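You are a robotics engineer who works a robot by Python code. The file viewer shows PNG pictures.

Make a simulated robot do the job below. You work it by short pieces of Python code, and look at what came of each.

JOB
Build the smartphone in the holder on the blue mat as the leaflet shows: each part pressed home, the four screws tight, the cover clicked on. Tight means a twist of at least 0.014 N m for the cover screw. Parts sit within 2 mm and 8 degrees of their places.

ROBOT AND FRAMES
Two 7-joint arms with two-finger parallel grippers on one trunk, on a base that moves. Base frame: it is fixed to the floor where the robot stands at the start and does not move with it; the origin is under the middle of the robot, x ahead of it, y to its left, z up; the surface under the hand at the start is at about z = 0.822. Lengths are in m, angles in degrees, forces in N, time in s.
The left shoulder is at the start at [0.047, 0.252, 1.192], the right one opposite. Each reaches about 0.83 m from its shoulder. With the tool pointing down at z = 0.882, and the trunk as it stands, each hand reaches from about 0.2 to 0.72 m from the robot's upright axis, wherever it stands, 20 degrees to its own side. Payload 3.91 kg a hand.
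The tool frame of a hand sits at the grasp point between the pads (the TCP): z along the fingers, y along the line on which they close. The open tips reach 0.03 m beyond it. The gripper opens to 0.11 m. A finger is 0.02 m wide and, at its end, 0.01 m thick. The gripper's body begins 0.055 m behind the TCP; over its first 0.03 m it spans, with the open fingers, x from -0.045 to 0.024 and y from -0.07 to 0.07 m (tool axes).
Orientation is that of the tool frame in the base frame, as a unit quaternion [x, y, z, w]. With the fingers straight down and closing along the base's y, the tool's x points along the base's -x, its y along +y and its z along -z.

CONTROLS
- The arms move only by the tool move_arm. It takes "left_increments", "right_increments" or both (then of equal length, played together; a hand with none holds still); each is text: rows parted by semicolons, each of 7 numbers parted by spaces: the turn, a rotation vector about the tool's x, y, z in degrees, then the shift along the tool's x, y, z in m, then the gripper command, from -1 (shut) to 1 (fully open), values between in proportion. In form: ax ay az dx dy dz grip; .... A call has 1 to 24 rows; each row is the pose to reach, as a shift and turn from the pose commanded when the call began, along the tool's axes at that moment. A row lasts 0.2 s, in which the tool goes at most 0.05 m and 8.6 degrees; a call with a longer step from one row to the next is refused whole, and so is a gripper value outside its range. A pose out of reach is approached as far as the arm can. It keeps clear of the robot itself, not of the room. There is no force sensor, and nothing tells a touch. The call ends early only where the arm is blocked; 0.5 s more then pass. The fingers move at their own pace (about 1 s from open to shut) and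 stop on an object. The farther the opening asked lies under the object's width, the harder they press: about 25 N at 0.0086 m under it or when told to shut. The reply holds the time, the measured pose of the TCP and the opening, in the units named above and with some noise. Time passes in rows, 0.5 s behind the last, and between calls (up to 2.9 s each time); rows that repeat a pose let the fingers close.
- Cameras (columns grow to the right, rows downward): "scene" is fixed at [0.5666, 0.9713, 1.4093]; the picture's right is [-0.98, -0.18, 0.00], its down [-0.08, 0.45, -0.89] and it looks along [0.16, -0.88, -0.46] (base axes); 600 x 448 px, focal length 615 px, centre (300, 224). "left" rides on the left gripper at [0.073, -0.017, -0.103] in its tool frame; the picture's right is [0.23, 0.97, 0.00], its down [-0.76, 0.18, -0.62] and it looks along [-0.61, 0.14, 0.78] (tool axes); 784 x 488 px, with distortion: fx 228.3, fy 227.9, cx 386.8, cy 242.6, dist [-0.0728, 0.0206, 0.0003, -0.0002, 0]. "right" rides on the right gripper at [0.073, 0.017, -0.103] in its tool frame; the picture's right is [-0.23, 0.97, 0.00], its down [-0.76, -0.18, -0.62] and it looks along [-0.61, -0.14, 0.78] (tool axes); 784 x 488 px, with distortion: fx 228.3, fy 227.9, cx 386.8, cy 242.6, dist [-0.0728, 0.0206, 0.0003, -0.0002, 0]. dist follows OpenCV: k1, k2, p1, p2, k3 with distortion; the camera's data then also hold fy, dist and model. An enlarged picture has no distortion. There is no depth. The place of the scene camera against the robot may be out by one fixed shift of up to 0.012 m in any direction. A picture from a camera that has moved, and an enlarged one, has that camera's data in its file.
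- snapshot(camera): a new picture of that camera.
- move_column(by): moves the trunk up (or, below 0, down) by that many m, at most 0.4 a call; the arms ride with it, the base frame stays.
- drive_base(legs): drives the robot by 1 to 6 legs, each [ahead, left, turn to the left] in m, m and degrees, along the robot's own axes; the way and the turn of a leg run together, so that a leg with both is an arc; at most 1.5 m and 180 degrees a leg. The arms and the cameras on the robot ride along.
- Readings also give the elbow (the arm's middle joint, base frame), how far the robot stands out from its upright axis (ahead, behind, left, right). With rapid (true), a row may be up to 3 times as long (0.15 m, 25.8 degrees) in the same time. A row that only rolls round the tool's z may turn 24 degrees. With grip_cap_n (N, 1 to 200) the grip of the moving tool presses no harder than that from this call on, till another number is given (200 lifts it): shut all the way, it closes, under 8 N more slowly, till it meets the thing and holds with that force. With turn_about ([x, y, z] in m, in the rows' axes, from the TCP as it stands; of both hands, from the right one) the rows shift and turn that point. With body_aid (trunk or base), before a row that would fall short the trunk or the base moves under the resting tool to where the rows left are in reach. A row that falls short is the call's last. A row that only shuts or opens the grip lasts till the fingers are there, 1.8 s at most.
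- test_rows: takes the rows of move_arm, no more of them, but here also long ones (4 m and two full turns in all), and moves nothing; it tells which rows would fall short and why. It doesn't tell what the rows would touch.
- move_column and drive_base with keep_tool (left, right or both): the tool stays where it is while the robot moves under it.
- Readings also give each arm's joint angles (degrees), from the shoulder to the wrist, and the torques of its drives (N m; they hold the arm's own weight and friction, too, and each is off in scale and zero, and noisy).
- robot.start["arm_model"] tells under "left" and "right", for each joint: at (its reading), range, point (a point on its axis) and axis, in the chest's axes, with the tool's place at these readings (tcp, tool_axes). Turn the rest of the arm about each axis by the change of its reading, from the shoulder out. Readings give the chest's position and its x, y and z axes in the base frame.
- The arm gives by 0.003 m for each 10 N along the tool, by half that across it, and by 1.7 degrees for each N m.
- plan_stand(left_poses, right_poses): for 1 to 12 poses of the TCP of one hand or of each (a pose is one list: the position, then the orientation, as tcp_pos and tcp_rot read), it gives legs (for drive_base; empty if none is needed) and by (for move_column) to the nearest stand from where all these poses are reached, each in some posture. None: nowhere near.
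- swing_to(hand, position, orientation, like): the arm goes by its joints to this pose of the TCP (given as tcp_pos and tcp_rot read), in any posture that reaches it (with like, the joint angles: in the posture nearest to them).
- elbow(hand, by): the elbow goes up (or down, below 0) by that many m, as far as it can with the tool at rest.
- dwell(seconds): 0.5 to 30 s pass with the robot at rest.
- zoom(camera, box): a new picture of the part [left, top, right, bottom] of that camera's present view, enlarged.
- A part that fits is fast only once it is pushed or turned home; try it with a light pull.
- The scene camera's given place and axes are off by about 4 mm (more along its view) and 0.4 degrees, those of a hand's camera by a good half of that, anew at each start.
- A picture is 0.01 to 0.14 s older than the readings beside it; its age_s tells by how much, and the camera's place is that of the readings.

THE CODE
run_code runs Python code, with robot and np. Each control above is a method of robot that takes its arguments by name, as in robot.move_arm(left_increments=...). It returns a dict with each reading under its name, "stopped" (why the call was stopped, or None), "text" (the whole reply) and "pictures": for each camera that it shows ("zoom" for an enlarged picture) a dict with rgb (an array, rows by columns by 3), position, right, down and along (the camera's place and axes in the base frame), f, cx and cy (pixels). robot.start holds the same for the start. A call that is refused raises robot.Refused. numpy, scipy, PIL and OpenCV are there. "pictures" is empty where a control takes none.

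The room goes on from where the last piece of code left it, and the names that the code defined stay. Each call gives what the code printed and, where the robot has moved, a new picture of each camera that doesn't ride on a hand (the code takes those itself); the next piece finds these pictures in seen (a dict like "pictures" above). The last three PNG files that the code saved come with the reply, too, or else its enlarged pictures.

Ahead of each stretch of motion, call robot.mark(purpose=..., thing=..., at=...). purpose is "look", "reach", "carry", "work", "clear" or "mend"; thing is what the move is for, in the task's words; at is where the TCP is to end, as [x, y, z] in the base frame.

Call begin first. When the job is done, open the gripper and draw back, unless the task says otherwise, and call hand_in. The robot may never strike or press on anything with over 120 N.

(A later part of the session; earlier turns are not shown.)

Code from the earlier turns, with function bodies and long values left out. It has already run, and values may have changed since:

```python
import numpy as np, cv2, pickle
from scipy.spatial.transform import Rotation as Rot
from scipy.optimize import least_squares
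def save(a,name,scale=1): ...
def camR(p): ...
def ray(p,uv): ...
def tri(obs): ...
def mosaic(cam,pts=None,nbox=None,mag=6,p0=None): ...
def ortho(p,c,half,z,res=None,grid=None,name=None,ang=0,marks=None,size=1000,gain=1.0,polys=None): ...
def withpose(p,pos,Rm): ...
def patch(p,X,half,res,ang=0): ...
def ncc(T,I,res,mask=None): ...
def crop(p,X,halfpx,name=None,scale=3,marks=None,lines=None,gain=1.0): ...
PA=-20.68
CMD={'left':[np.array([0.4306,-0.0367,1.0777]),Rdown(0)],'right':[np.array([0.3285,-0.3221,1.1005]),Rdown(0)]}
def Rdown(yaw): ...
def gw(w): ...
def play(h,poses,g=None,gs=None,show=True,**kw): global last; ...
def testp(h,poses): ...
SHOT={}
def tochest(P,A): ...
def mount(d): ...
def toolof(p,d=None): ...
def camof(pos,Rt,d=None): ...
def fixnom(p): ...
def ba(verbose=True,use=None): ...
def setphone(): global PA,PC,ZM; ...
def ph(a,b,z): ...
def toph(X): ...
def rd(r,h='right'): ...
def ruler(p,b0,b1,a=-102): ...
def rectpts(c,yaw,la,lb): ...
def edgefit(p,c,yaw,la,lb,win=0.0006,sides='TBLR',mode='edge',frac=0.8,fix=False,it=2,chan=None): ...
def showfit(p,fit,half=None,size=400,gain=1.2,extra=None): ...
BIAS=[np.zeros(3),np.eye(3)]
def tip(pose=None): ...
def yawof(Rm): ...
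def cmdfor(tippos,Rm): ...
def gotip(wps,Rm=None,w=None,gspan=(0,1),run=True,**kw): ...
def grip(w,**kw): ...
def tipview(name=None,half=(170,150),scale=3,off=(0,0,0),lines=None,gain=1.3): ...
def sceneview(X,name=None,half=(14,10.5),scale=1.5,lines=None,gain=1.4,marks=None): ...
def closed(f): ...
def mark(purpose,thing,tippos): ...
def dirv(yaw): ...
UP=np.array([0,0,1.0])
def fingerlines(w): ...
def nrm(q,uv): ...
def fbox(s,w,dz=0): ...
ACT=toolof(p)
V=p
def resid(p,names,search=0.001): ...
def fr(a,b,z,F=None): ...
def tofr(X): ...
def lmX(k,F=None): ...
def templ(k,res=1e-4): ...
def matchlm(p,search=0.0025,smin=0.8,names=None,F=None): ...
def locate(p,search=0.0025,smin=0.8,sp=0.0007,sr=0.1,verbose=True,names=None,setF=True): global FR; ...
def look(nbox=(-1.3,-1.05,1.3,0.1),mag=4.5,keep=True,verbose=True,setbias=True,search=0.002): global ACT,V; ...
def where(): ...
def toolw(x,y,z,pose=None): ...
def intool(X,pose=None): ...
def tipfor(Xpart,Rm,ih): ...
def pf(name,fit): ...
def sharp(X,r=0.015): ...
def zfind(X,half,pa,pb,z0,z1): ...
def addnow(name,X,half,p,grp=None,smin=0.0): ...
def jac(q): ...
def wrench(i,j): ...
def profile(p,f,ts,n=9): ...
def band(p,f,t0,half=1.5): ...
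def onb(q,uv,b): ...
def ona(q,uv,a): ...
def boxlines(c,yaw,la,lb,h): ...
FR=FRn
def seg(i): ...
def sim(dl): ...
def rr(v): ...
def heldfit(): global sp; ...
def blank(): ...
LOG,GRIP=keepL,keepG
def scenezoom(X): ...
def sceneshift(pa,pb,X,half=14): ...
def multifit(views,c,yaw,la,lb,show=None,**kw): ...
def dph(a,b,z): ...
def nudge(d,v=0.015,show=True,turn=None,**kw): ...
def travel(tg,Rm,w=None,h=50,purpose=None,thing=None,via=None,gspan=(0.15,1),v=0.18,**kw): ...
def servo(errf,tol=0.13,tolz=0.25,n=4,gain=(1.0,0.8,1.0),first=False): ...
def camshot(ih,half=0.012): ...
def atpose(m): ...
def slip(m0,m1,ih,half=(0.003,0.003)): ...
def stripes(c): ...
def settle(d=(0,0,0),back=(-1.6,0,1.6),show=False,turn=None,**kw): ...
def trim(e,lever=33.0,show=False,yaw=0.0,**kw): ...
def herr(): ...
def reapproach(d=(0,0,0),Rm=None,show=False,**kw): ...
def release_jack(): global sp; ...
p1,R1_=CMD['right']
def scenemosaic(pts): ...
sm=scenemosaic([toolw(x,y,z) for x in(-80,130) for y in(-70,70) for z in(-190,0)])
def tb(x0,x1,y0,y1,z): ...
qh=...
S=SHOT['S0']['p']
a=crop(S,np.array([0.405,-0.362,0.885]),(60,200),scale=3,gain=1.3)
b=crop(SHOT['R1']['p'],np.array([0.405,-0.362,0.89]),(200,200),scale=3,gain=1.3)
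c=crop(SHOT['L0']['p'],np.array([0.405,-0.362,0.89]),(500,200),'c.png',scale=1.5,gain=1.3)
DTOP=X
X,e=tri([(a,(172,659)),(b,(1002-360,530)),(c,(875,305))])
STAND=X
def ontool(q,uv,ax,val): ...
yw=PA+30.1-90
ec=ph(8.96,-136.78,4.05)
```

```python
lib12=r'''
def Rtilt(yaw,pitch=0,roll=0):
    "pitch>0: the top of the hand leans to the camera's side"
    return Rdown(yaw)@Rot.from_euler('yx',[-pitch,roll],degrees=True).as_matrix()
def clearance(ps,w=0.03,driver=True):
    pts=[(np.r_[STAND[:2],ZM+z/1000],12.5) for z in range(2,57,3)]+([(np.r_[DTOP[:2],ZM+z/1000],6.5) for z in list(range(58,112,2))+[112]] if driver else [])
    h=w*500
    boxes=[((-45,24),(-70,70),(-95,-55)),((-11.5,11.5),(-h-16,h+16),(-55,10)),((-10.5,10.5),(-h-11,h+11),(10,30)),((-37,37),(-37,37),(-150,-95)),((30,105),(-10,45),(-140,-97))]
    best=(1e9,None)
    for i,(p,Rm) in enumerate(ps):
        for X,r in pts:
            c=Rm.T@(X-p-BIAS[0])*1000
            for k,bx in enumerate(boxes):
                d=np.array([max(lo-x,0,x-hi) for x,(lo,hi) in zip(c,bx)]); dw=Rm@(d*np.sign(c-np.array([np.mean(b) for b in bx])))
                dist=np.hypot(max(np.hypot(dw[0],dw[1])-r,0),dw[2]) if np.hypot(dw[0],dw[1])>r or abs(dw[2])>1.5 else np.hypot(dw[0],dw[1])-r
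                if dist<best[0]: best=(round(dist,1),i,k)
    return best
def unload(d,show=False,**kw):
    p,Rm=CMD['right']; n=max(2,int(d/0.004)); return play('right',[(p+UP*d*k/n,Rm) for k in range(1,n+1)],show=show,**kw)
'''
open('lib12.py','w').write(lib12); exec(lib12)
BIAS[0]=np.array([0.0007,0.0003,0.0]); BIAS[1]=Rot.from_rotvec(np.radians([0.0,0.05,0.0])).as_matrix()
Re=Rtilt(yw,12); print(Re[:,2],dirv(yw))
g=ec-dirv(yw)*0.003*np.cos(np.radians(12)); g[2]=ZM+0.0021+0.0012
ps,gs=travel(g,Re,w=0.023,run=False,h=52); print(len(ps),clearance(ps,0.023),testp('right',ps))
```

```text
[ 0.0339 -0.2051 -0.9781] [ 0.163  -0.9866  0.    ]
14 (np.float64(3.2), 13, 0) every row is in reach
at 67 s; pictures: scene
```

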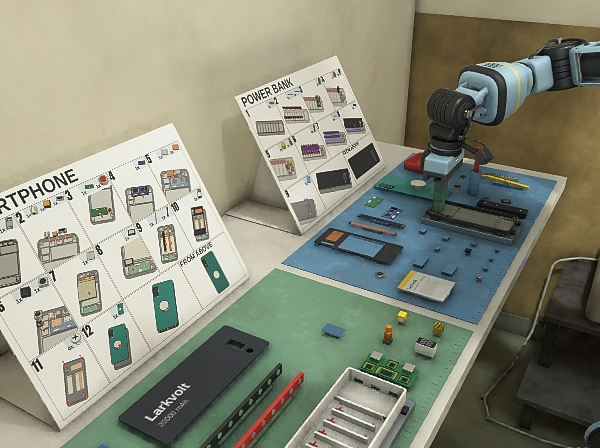

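```python
travel(g,Re,w=0.023,h=52,purpose='reach',thing='earpiece (step 2)',gspan=(0.25,1))
look(); sp=sharp(ec); f_=edgefit(sp,ec,PA+30.1,.0119,.0049); pf('ear',f_); print(toph(f_[0]),intool(f_[0]),'low corner',toph(toolw(10,0,30)))
crop(sp,ec,(150,110),'a.png',scale=3.5,lines=boxlines(f_[0],f_[1],.016,.008,.004),gain=1.4);
```

```text
t 69.7 tcp [ 0.3753 -0.3238  0.8547] -cmd mm [-0.1  0.9  1.3] rot err [0.02 0.16 0.23] w 0.023 q [70.9, 84.1, -77.7, 124.3, -119.7, 77.0, -53.4] elb [0.1434, -0.4579, 1.1559] chest [0.0693, 0.12, 1.1972]
located on 29 of 32 (0 frame) median 0.04 shift [-0.1  0.2 -0.9] turn [-0.08  0.02  0.09] FR [0.25 0.21 0.1 ]
R47 tip(frame) [   5.6  -133.76    2.9 ] yaw-PA -59.63 tilt [-12.    -1.78] act-cmd mm [-0.28  1.53 -0.41]
ear fr [   8.5  -136.98    4.05] yaw-PA 30.23 size 11.91 x 4.95 res 0.000
[   8.9787 -136.7526    4.05  ] [-4.3825  0.8821 29.7653] low corner [   1.1323 -125.1088    0.8026]
at 70 s; pictures: scene, a.png
```

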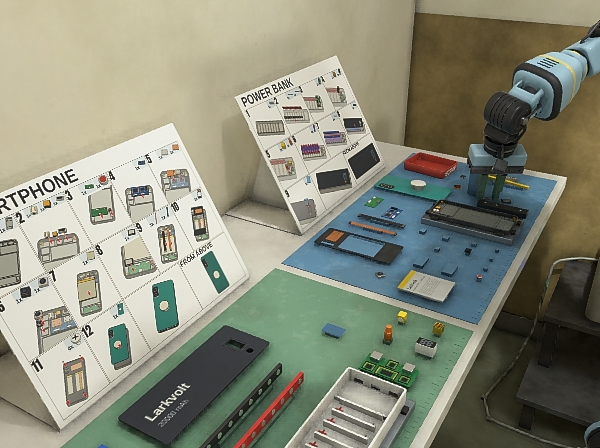

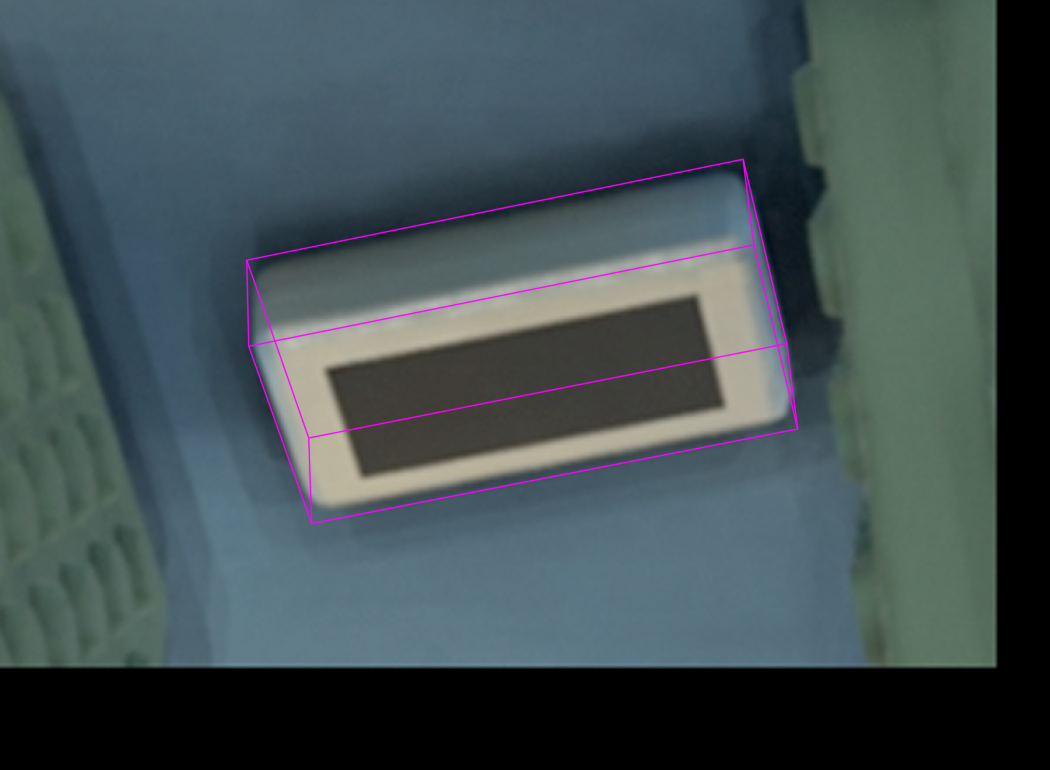

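```python
d=dirv(yw)*0.0011+dirv(yw+90)*0.0007-UP*0.0008
nudge(d,show=False); grip(None,grip_cap_n=6)
look(); M0=camshot(intool(ec)); sp=atpose(M0); f_=edgefit(sp,ec,PA+30.1,.0119,.0049,win=0.001,fix=True); pf('ear',f_); IH=intool(f_[0]); print(toph(f_[0]),IH,'low corner',toph(toolw(10,0,30)))
RH=ACT[1].T@Rot.from_euler('z',f_[1]-90,degrees=True).as_matrix()   # part's axes in the tool
crop(sp,ec,(120,90),'a.png',scale=4,lines=boxlines(f_[0],f_[1],.016,.008,.004),gain=1.4);
```

```text
t 71.1 tcp [ 0.3759 -0.3235  0.8527] -cmd mm [-0.4  2.2  0.1] rot err [-0.06  0.2  -0.1 ] w 0.0158 q [70.9, 84.0, -77.6, 124.0, -119.7, 76.9, -53.2] elb [0.1434, -0.4579, 1.1559] chest [0.0692, 0.1202, 1.1972]
located on 27 of 29 (0 frame) median 0.06 shift [-0.5  0.3 -0.5] turn [-0.05 -0.03  0.06] FR [0.25 0.21 0.1 ]
R48 tip(frame) [   7.22 -133.57    2.65] yaw-PA -59.99 tilt [-11.97  -1.95] act-cmd mm [0.34 2.1  0.14]
ear fr [   8.8  -136.59    4.05] yaw-PA 30.05 size 11.90 x 4.90 res 0.004
[   9.2787 -136.3642    4.05  ] [-3.6281 -0.1321 29.3466] low corner [   2.7985 -124.8785    0.5492]
at 71 s; pictures: scene, a.png
```

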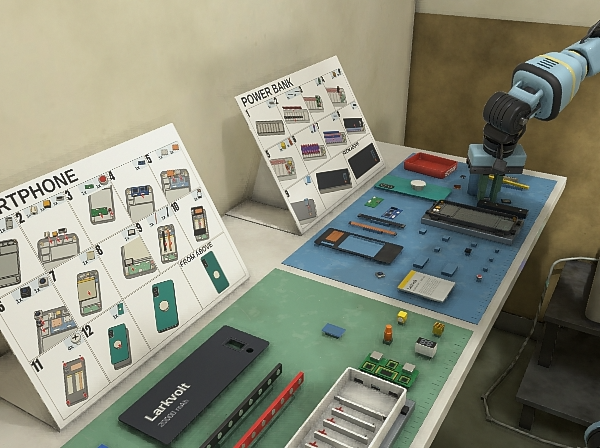

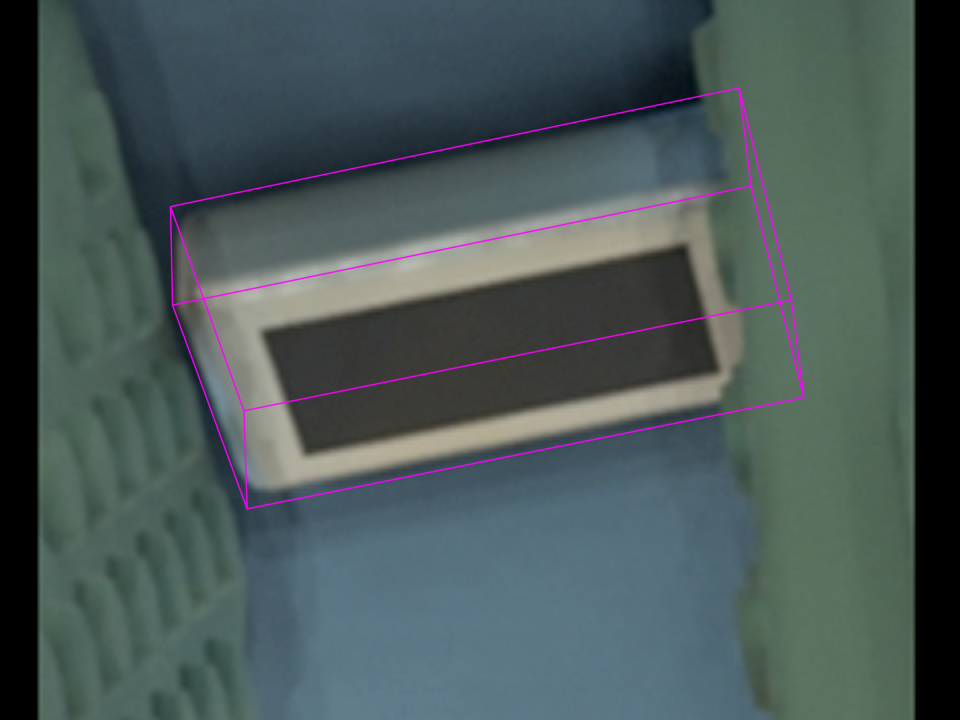

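```python
IH0=IH.copy(); TGT=(75.5,-17.4); ZT=24.6
def Rz(a): return Rot.from_euler('z',a,degrees=True).as_matrix()
Rp=Rz(PA+FR[2])@RH.T
BIAS[0]=np.array([0.0008,0.0004,-0.0002])
tg=tipfor(fr(*TGT,ZT+0.4),Rp,IH)
ps,gs=travel(tg,Rp,h=52,run=False,rspan=(0.2,0.9)); print(clearance(ps,0.016))
travel(tg,Rp,h=52,purpose='carry',thing='earpiece (step 2)',rspan=(0.2,0.9))
look(); M1=camshot(IH); sp=atpose(M1)
f_=edgefit(sp,toolw(*IH),PA,.0049,.0119,win=0.001); pf('ear',f_); print(IH,intool(f_[0]))
def herr(): return np.array([*TGT,ZT])-tofr(toolw(*IH))
print(herr())
crop(sp,toolw(*IH),(120,90),'a.png',scale=4,lines=boxlines(f_[0],f_[1],.008,.016,.004),gain=1.4)
s2=scenezoom(DTOP); print('driver',sceneshift(SHOT['S0']['p'],s2,DTOP,half=26))
```

```text
(np.float64(1.8), 1, 0)
t 74.5 tcp [ 0.4727 -0.2419  0.8741] -cmd mm [0.1 0.1 0.2] rot err [-0.13  0.02 -0.06] w 0.0158 q [78.1, 69.6, -76.3, 117.5, -119.4, 75.9, -109.0] elb [0.2129, -0.4362, 1.1213] chest [0.0686, 0.1205, 1.2001]
located on 26 of 26 (8 frame) median 0.05 shift [-0.3 -0.4 -0.4] turn [ 0.07  0.06 -0.12] FR [0.08 0.1  0.09]
R49 tip(frame) [ 71.7  -17.61  23.29] yaw-PA 0.23 tilt [ -4.26 -11.39] act-cmd mm [ 0.09  0.15 -0.51]
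ear fr [ 75.12 -17.72  24.7 ] yaw-PA 0.29 size 4.90 x 11.91 res 0.000
[-3.6281 -0.1321 29.3466] [-3.6308 -0.1222 29.3472]
[ 0.3873  0.3347 -0.097 ]
driver right 1.84 up -3.45 (-1.00)
at 75 s; pictures: scene, a.png
```

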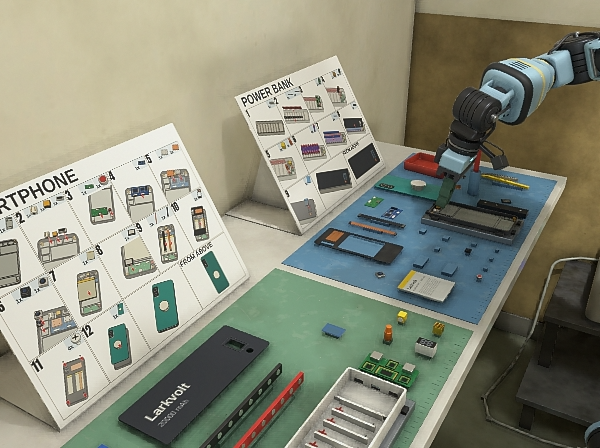

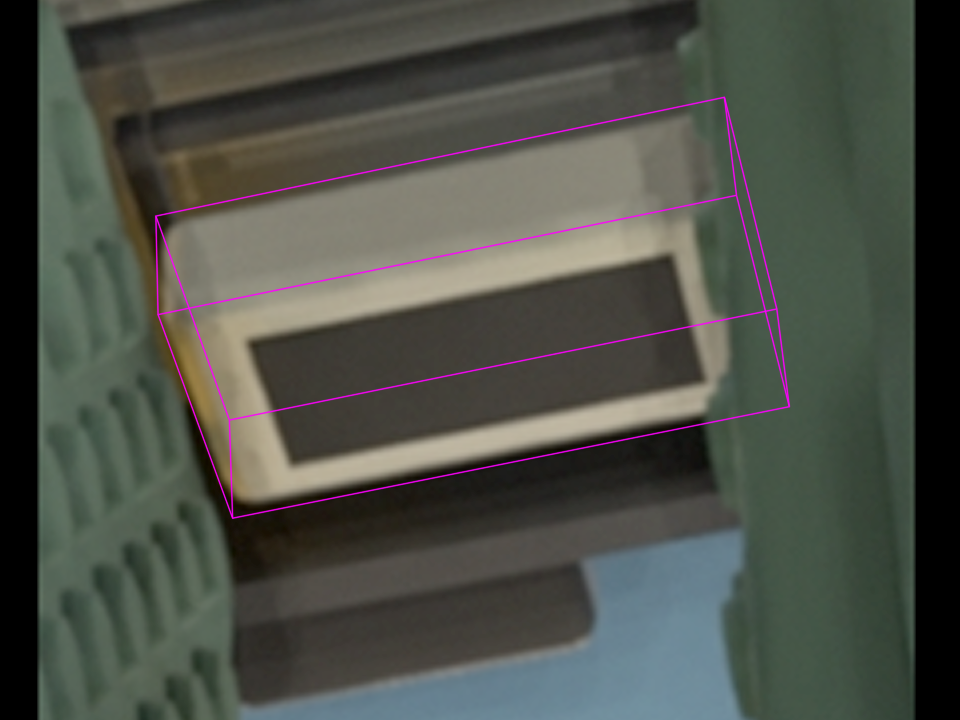

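```python
def servo(errf,tol=(0.2,0.2,0.5),n=5,gain=0.85):
    for i in range(n+1):
        if i: look(verbose=False)
        e=np.array(errf(),float); print('  err',e.round(2),'bias',(BIAS[0]*1000).round(2),'FR',FR.round(2))
        if (np.abs(e)<tol).all(): return True
        if i==n: return False
        d=e*gain; d*=np.abs(e)>np.array(tol)*0.6
        nudge(dph(*d),show=False)
ok=servo(herr)
def after(c,yaw,la,lb,h,fit=None,half=(120,90),**kw):
    global sp
    sp=sharp(c,max(0.015,0.6*max(la,lb)+0.004))
    f_=edgefit(sp,c,yaw,*(fit or (la,lb)),win=0.001,**kw); pf('fit',f_)
    crop(sp,c,half,'a.png',scale=480/half[0],lines=boxlines(c,yaw,la,lb,h)[:1],gain=1.5); return f_
if ok:
    mark('clear','earpiece (step 2)',tip())
    grip(0.0192); look(); after(fr(*TGT,21.45),PA+FR[2],.008,.016,.004,fit=(.0049,.0119))
else: blank()
```

```text
err [ 0.39  0.33 -0.1 ] bias [ 0.09  0.15 -0.51] FR [0.08 0.1  0.09]
  err [ 0.5   0.03 -0.21] bias [-0.33  0.32 -0.4 ] FR [0.09 0.1  0.09]
  err [-0.11 -0.3  -0.32] bias [-0.04  0.58 -0.29] FR [0.09 0.12 0.09]
  err [ 0.05 -0.25 -0.24] bias [-0.12  0.81 -0.1 ] FR [0.09 0.11 0.09]
  err [ 0.1  -0.16 -0.19] bias [-0.12  0.95 -0.15] FR [0.09 0.12 0.09]
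t 76.8 tcp [ 0.472  -0.2409  0.8738] -cmd mm [-1.2  1.5  0.1] rot err [ 0.09 -0.    0.1 ] w 0.0198 q [78.1, 69.6, -76.3, 117.4, -119.3, 75.8, -109.1] elb [0.2147, -0.4333, 1.1212] chest [0.0686, 0.1208, 1.2001]
located on 24 of 25 (7 frame) median 0.07 shift [-0.3 -0.4 -0. ] turn [ 0.04 -0.03  0.01] FR [ 0.22 -0.2  -0.12]
R54 tip(frame) [ 72.21 -16.42  23.47] yaw-PA 0.20 tilt [ -4.13 -11.45] act-cmd mm [ 0.19  0.89 -0.06]
fit fr [ 75.33 -17.72  21.45] yaw-PA 0.40 size 4.97 x 11.88 res 0.003
at 77 s; pictures: scene, a.png
```

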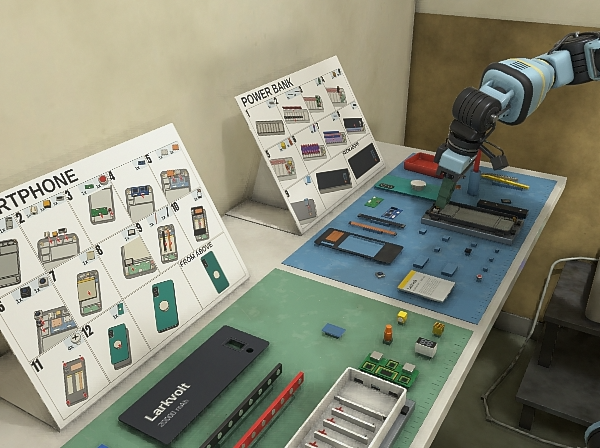

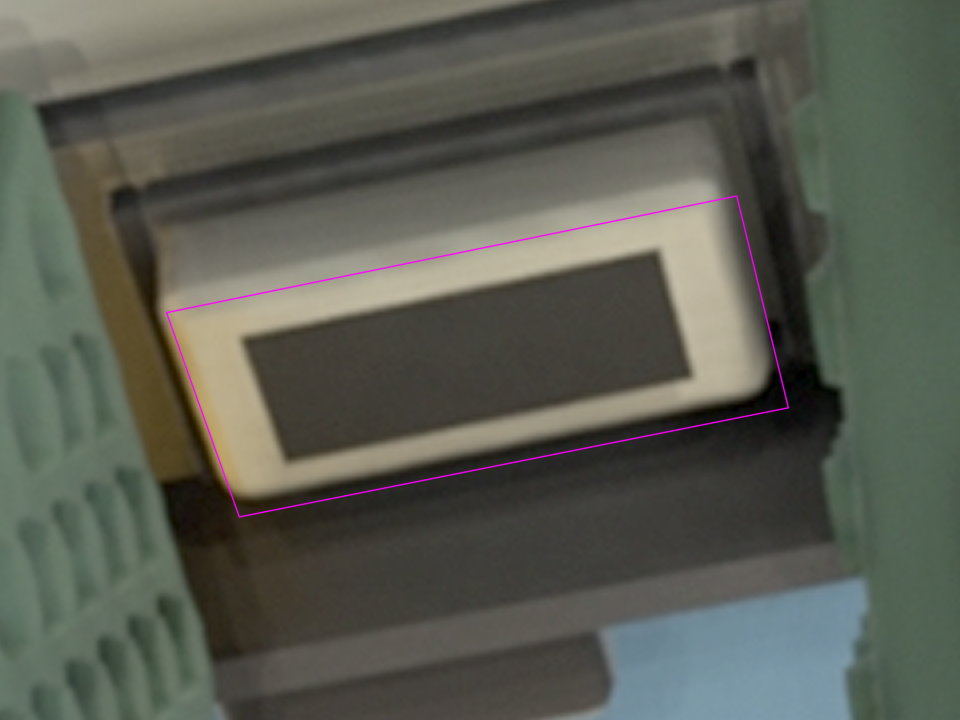

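```python
mark('work','earpiece (step 2)',fr(69.6,-17.1,21.5))
BIAS[0]=np.array([0.0004,0.0005,-0.0002])
gotip([fr(70.5,-16.8,27.5),fr(69.5,-17.1,24.0)],PA,w=0.0,gspan=(0.3,1),v=0.03,acc=0.06,wmax=4)
look(); t_=tofr(tip())
if abs(t_[1]+17.1)<0.9 and t_[0]<70.6:
    nudge(dph(-0.3,-0.3,-(t_[2]-21.5)-6),v=0.02); print(last['right_joint torques']); look(setbias=False)
FRk=FR.copy(); FR=np.zeros(3)
a=ortho(SHOT['R1']['p'],ph(-62,0,0),(0.025,0.042),ZM+0.018,ang=PA,size=1200,grid=0.005,gain=1.3)
b=ortho(SHOT['R1']['p'],ph(220,3,0),(0.02,0.042),ZM+0.001,ang=PA,size=1200,grid=0.005,gain=1.3)
save(np.vstack([a,b]),'a.png'); FR=FRk
crop(SHOT['S0']['p'],ph(220,3,1),(75,50),'b.png',scale=8,gain=1.3);
```

```text
t 78.4 tcp [ 0.4769 -0.2424  0.8751] -cmd mm [0.7 1.5 0.1] rot err [-0.04  0.3   0.07] w 0.0 q [80.3, 65.9, -74.8, 108.0, -105.2, 81.9, -117.6] elb [0.2311, -0.4235, 1.1198] chest [0.0686, 0.1205, 1.2001]
located on 25 of 25 (8 frame) median 0.05 shift [-0.5 -1.1  0.1] turn [ 0.05 -0.03  0.04] FR [-0.05  0.12  0.2 ]
R55 tip(frame) [ 69.83 -17.56  23.84] yaw-PA -0.03 tilt [0.04 0.3 ] act-cmd mm [ 0.78  0.66 -0.36]
t 79.4 tcp [ 0.4765 -0.2427  0.8741] -cmd mm [0.7 1.3 7.4] rot err [-0.01 -0.17  0.07] w 0.0 q [79.8, 65.9, -74.9, 108.0, -105.8, 81.3, -117.6] elb [0.2317, -0.4221, 1.116] chest [0.0689, 0.1202, 1.2007]
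[6.75, 3.95, 4.06, 0.4, 0.01, -0.29, 0.15]
located on 26 of 26 (9 frame) median 0.06 shift [-1.4 -1.1 -0.5] turn [ 0.   -0.01 -0.03] FR [-0.07  0.12  0.18]
R56 tip(frame) [ 69.95 -17.58  21.33] yaw-PA -0.05 tilt [-0.01 -0.12] act-cmd mm [1.04 0.79 5.47]
at 79 s; pictures: scene, a.png, b.png
```

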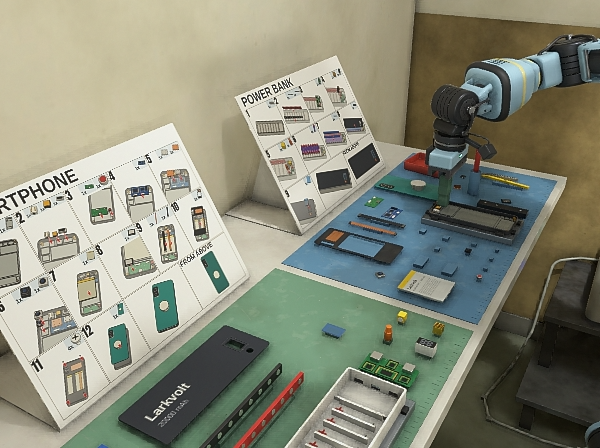

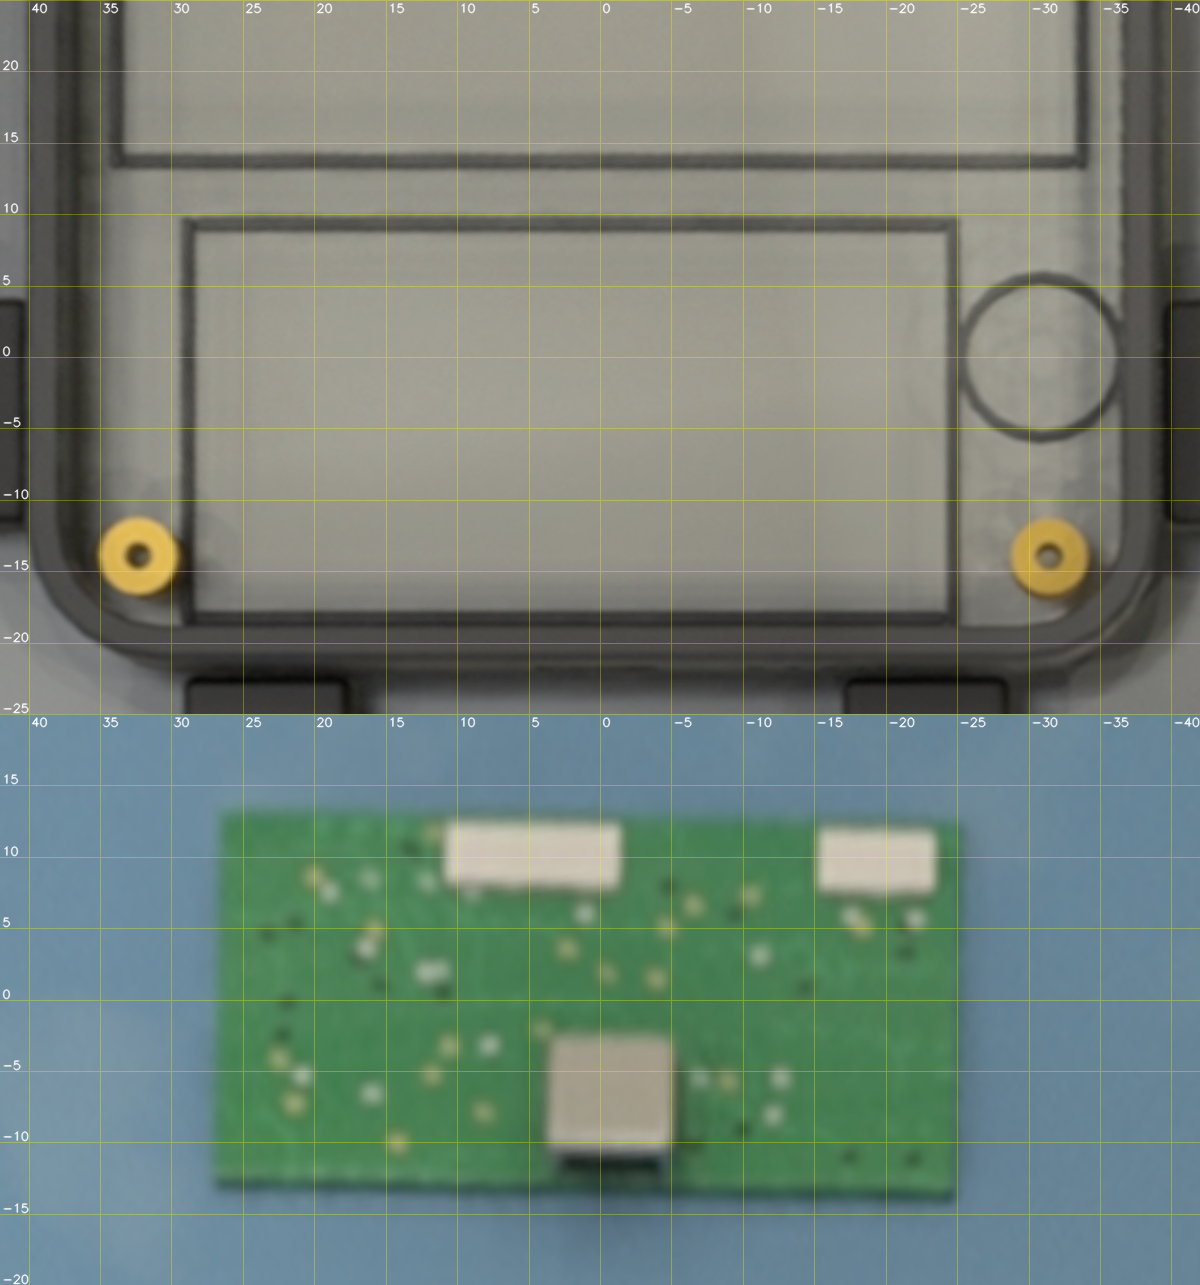

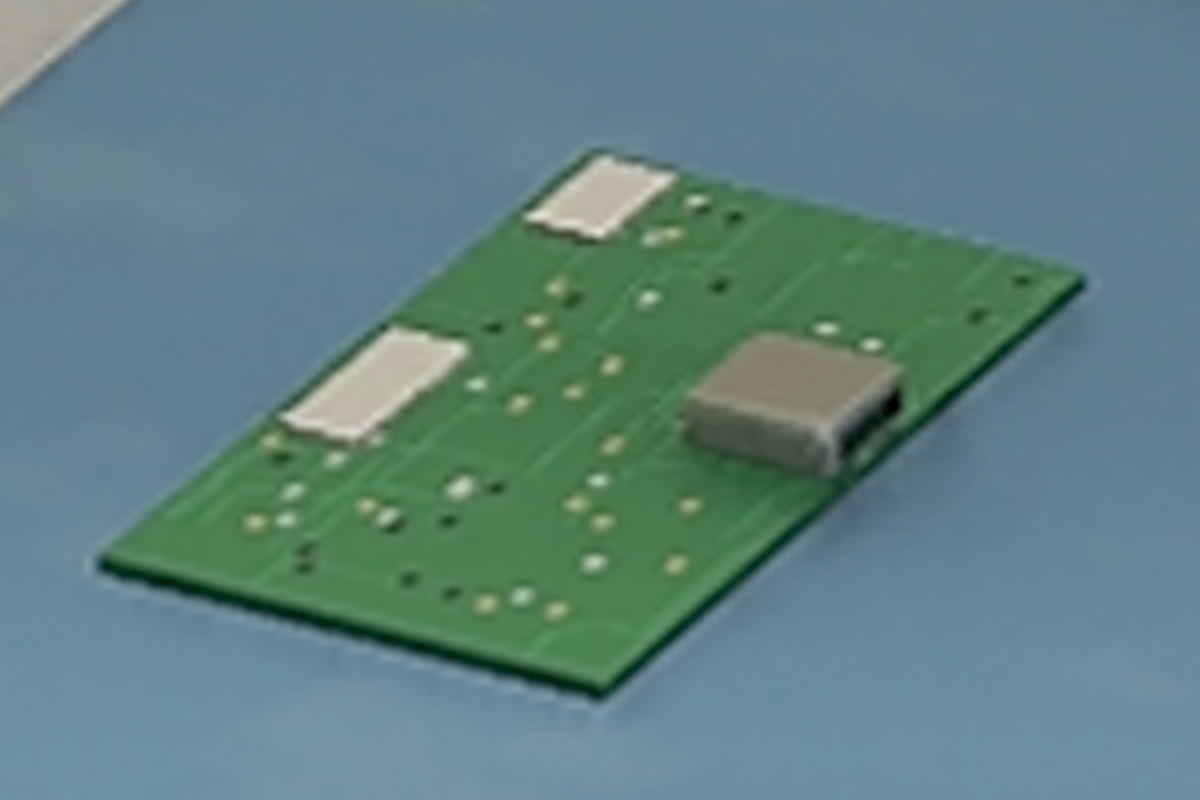

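```python
GREEN=[-1,1.6,-0.8]
GB=multifit(['R1','R0','S0'],ph(220,4,1),PA-1,.026,.052,chan=GREEN,sides='TLR',fix=True,win=0.001)
US=multifit(['R1','R0','S0'],ph(211.5,2,4),PA-1,.0076,.0086,chan=[1,-1,0.3],sides='TR',fix=True,win=0.001,show='b.png')
FRk=FR.copy(); FR=np.zeros(3)
for s in ('R1','R0','L0'): pf('green pocket',edgefit(SHOT[s]['p'],ph(-66.5,2,17.8),PA,.0276,.0536,mode='line',frac=0.6))
FR=FRk
uc=US[0]; yg=GB[1]
g=np.r_[uc[:2],ZM+0.0027]+dirv(yg)*0.005
BIAS[0]=np.array([0.0006,0.0005,0.0])
travel(g,yg,w=0.017,purpose='reach',thing='green board (step 3)',gspan=(0.3,1),h=48)
look(); sp=sharp(GB[0],0.032)
f_=edgefit(sp,GB[0],yg,.026,.052,chan=GREEN,sides='BLR',win=0.001); pf('board',f_); print(toph(f_[0]))
crop(sp,GB[0],(290,170),'a.png',scale=2.4,lines=[closed(rectpts(*f_[:4]))]+boxlines(uc,yg,.008,.009,.003),gain=1.3);
```

```text
ph [219.8    3.87   0.94] yaw-PA [-1.15 -1.32 -1.35] size 26.00 x 52.00 miss [0.02 0.01 0.02]
ph [210.96   1.98   4.09] yaw-PA [-0.53 -3.15 -0.23] size 7.60 x 8.60 miss [0.03 0.07 0.07]
green pocket fr [-66.6    2.05  17.8 ] yaw-PA -0.01 size 27.83 x 53.62 res 0.017
green pocket fr [-66.55   1.93  17.8 ] yaw-PA -0.12 size 27.79 x 53.61 res 0.020
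green pocket fr [-66.62   2.27  17.8 ] yaw-PA -0.01 size 27.73 x 53.49 res 0.007
t 81.7 tcp [ 0.621  -0.2771  0.8537] -cmd mm [1.4 0.5 0.2] rot err [ 0.11 -0.01  0.3 ] w 0.017 q [87.0, 45.6, -74.9, 65.7, -104.0, 81.0, -139.1] elb [0.3245, -0.3516, 1.0993] chest [0.0703, 0.1219, 1.1997]
located on 5 of 5 (0 frame) median 0.03 shift [-0.6  0.3 -0.2] turn [ 0.01  0.02 -0.09] FR [-0.07  0.12  0.18]
R57 tip(frame) [216.31   1.42   2.89] yaw-PA -1.08 tilt [ 0.05 -0.27] act-cmd mm [0.86 0.72 0.19]
board fr [219.75   3.13   0.94] yaw-PA -1.03 size 26.01 x 51.93 res 0.010
[219.6699   3.9462   0.9383]
at 82 s; pictures: scene, b.png, a.png
```

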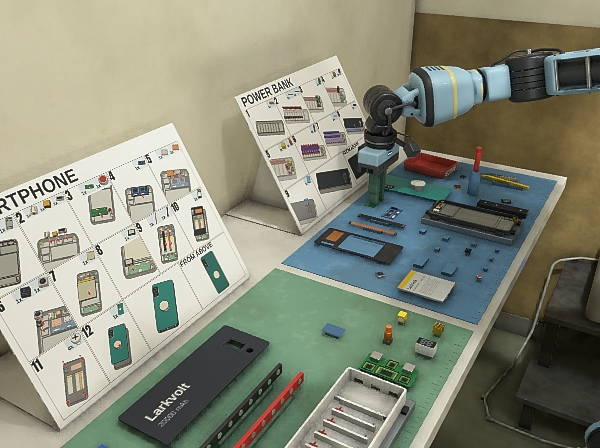

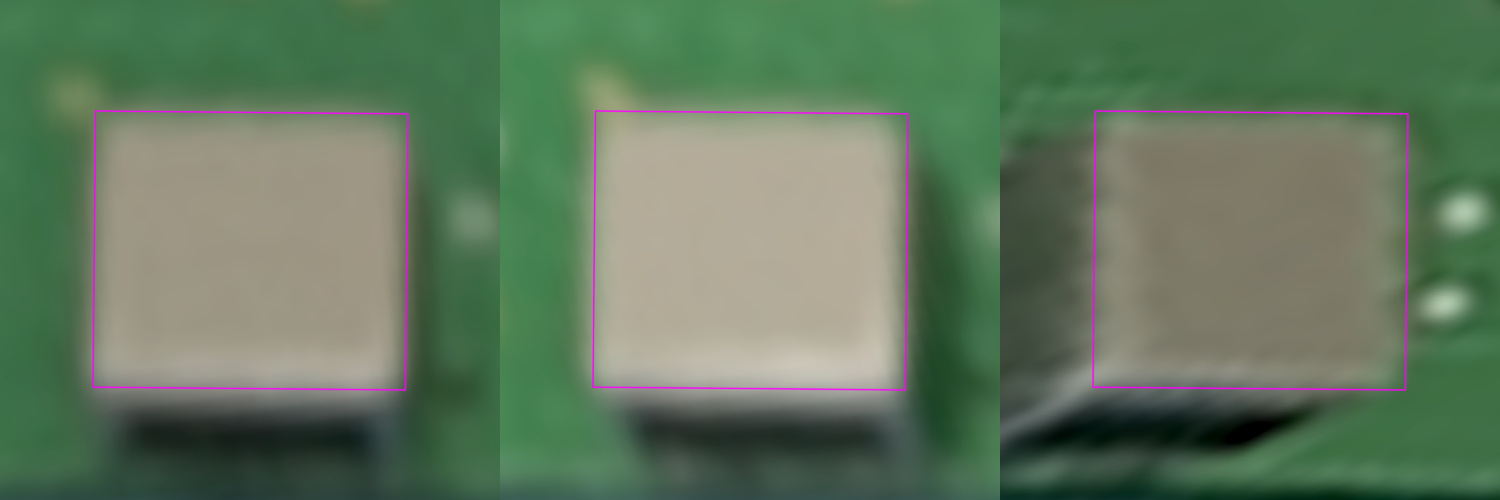

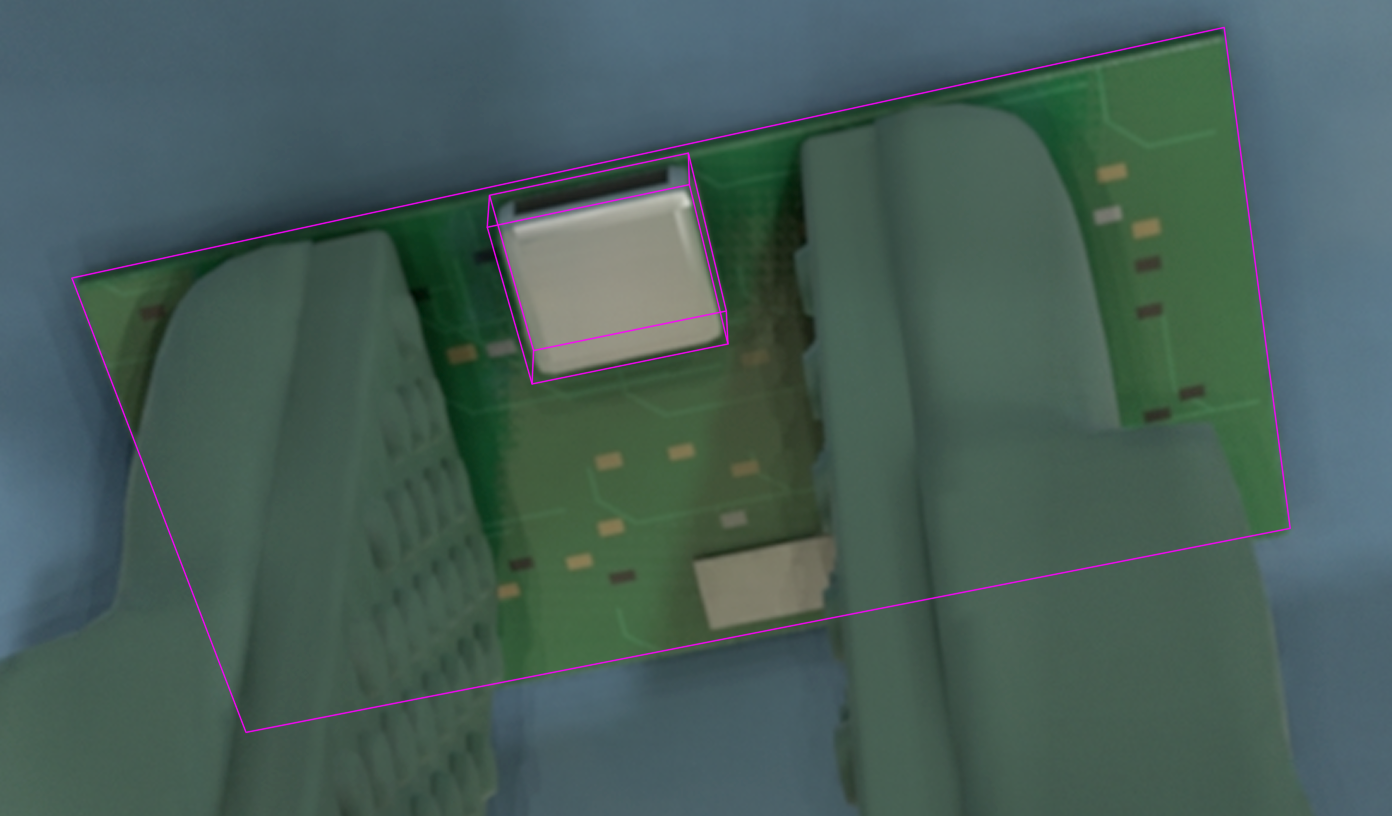

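```python
gc=ph(219.97,3.93,1.0); gy=PA-1.05
def parttemps(p,c,yaw,offs,half):
    "textures of a flat part, at offsets (mm) in the part's axes"
    return [(np.array([a,b,z])/1000,patch(p,c+Rz(yaw)@np.array([a,b,z])/1000,half,1e-4,yaw)[0]) for a,b,z in offs]
def partfit(p,T_,c,yaw,search=0.002,smin=0.7,verbose=True):
    for it in range(2):
        P=[];Q=[]
        for o,t in T_:
            X=c+Rz(yaw)@o; I,ok=patch(p,X,(t.shape[0]//2)*1e-4+(search if it==0 else 0.0006),1e-4,yaw); d,s=ncc(t,I,1e-4)
            if s>smin: P.append(o[:2]); Q.append((X+Rz(yaw)@d)[:2])
        if not P: print('part not found'); return c,yaw,0
        P=np.array(P);Q=np.array(Q)
        f=lambda x: np.r_[((P@Rz(x[2])[:2,:2].T+x[:2]-Q)/5e-5).ravel(),(x[2]-yaw)/3]
        x=least_squares(f,[c[0],c[1],yaw],loss='soft_l1',x_scale=[1e-4,1e-4,.1]).x; c=np.r_[x[:2],c[2]]; yaw=x[2]
    if verbose: print('part fr',tofr(c).round(2),'yaw-frame %.2f'%(yaw-PA-FR[2]),'n',len(P),'res',(f(x)[:-1]*0.05).round(2))
    return c,yaw,len(P)
GT=parttemps(sp,gc,gy,[(-3,21.5,0),(4,21.5,0),(2.5,-3,0),(7,-5.5,0),(-9.5,-22,0),(-9,-2,3)],0.0027)
nudge(dph(-0.2,0.4,-0.6),show=False); grip(None,grip_cap_n=6)
look(); sp=sharp(gc,0.032); c_,y_,n_=partfit(sp,GT,gc,gy)
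crop(sp,GB[0],(290,170),'a.png',scale=2,lines=[closed(rectpts(c_,y_,.026,.052))],gain=1.3);
```

```text
t 83.2 tcp [ 0.6203 -0.2766  0.8534] -cmd mm [0.7 0.5 0.5] rot err [ 0.07 -0.23 -0.06] w 0.0085 q [86.9, 45.5, -74.9, 65.8, -104.1, 80.9, -138.7] elb [0.3239, -0.3456, 1.0965] chest [0.0702, 0.1218, 1.1997]
located on 5 of 5 (0 frame) median 0.02 shift [-1.6 -0.2  0.4] turn [-0.07  0.   -0.03] FR [-0.07  0.12  0.18]
R58 tip(frame) [215.95   2.05   2.15] yaw-PA -1.33 tilt [ 0.06 -0.29] act-cmd mm [0.77 0.98 0.05]
part fr [220.41   3.82   1.  ] yaw-frame -1.23 n 1 res [ 0. -0.]
at 83 s; pictures: scene, a.png
```

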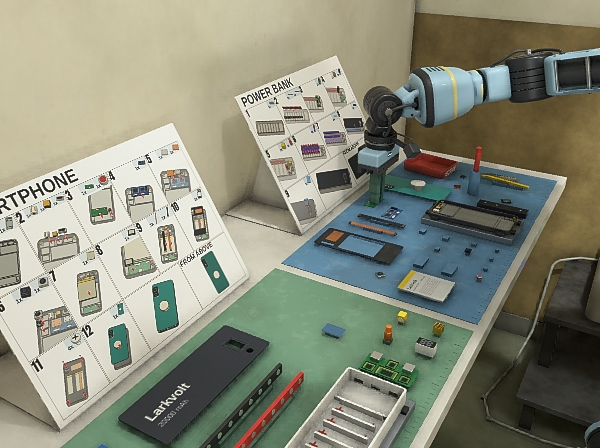

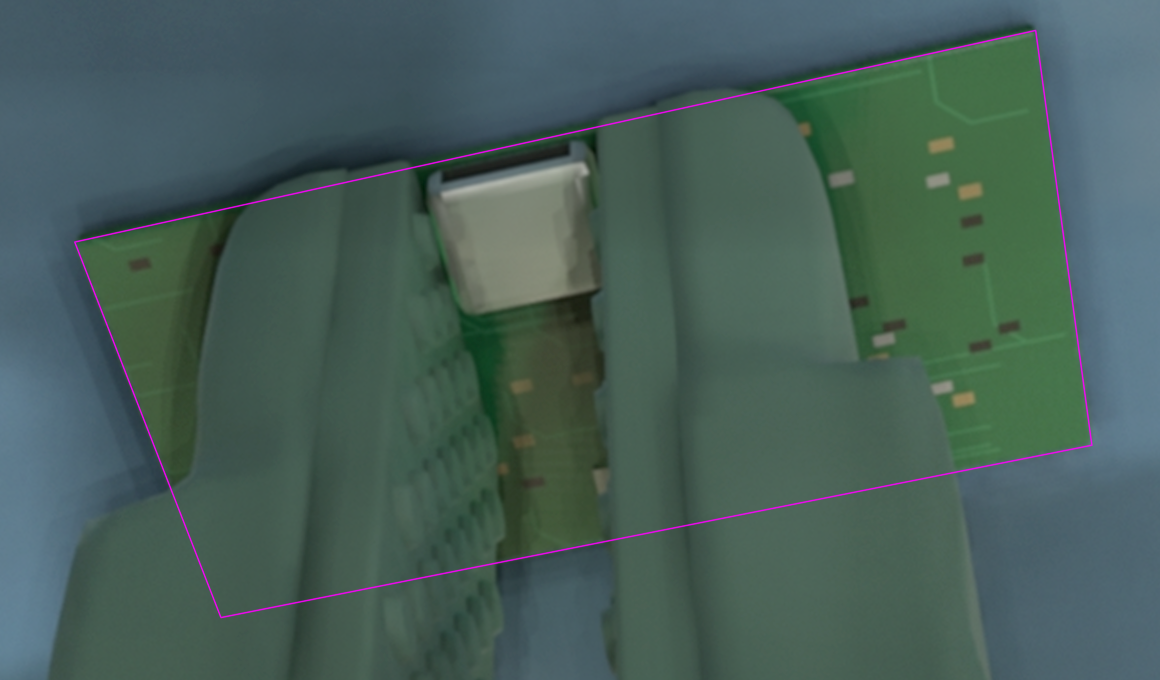

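```python
f_=edgefit(sp,c_,y_,.026,.052,chan=[-0.3,1,-1],sides='TBLR',win=0.0005); pf('board',f_)
f2=edgefit(sp,c_-UP*0.001,y_,.026,.052,chan=[0.2,0.3,1],sides='B',win=0.0005,fix=True); pf('near bottom edge',f2)
f3=edgefit(sp,c_+dph(8,0,0)*0,y_,.026,.052,chan=[-0.3,1,-1],sides='TLR',win=0.0005,fix=True); pf('TLR',f3)
for f in (f_,f2,f3): print(intool(f[0]),f[1]-yawof(ACT[1]))
M0=camshot([0,0,31],0.035)
ortho(sp,c_,(0.016,0.03),c_[2],ang=y_,size=1400,name='a.png',polys=[rectpts(f3[0],f3[1],.026,.052)],gain=1.3);
```

```text
board fr [220.24   3.86   1.  ] yaw-PA -1.02 size 26.53 x 51.97 res 0.014
near bottom edge fr [220.39   3.82   0.  ] yaw-PA -2.32 size 26.00 x 52.00 res 0.016
TLR fr [220.46   3.86   1.  ] yaw-PA -0.85 size 26.00 x 52.00 res 0.018
[-4.2444  1.9207 31.173 ] 0.30262294952031965
[-4.3852  1.8799 32.1735] -0.9966675368578883
[-4.4607  1.9227 31.1739] 0.48114365243377577
at 83 s; pictures: a.png
```

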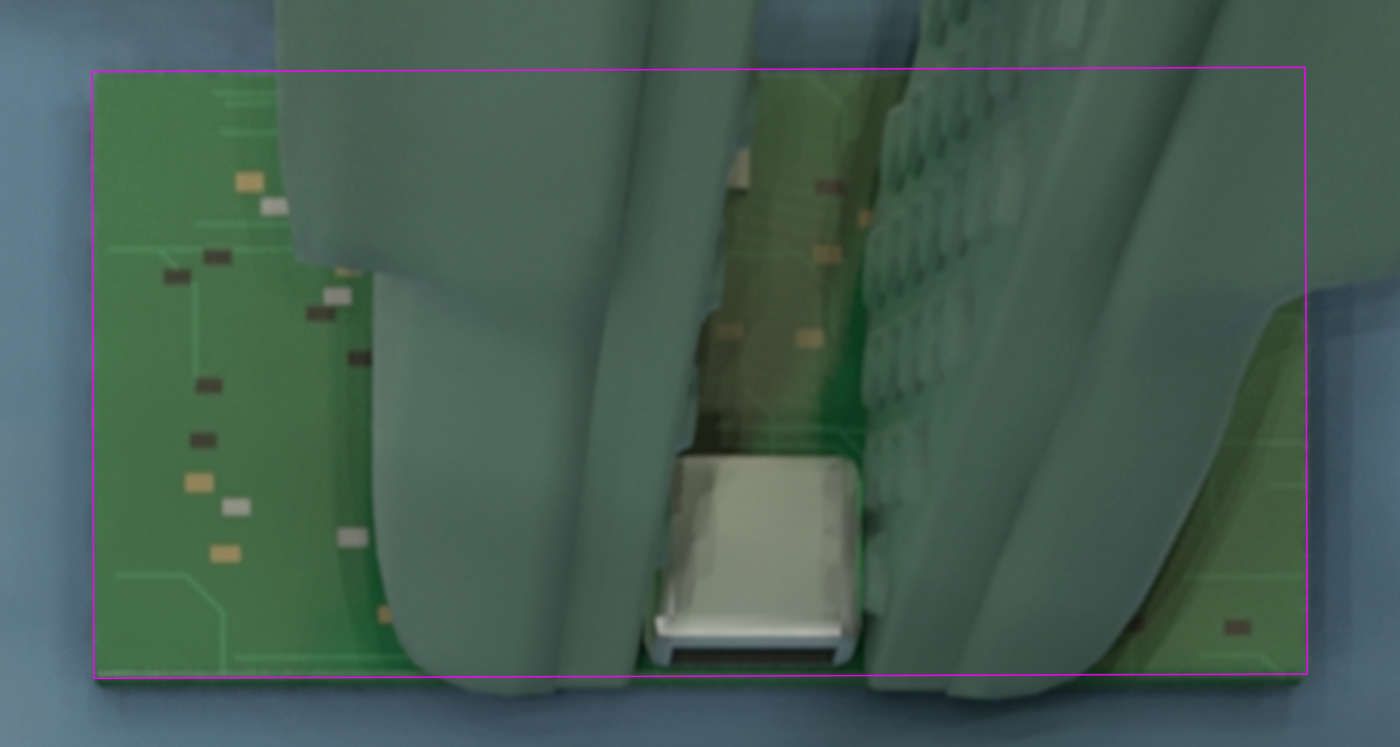

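```python
s=robot.snapshot(camera='scene')['pictures']['scene']; save(cv2.resize(s['rgb'],None,fx=2,fy=2,interpolation=cv2.INTER_CUBIC),'a.png')
r=robot.snapshot(camera='right')['pictures']['right']; save(cv2.resize(r['rgb'],None,fx=2,fy=2,interpolation=cv2.INTER_CUBIC),'b.png')
save(cv2.resize(V['rgb'],None,fx=0.6,fy=0.6),'c.png')
print(V['rgb'].shape, CMD['right'], BIAS, FR, IH)
```

```text
(1182, 2672, 3) [array([ 0.6196, -0.2771,  0.8529]), array([[-0.9266,  0.376 ,  0.0042],
       [ 0.376 ,  0.9266, -0.0008],
       [-0.0042,  0.0009, -1.    ]])] [array([0.0008, 0.001 , 0.    ]), array([[ 1.    , -0.0007, -0.0008],
       [ 0.0007,  1.    , -0.0019],
       [ 0.0008,  0.0019,  1.    ]])] [-0.0655  0.1222  0.1803] [-3.6281 -0.1321 29.3466]
at 83 s; pictures: a.png, b.png, c.png
```

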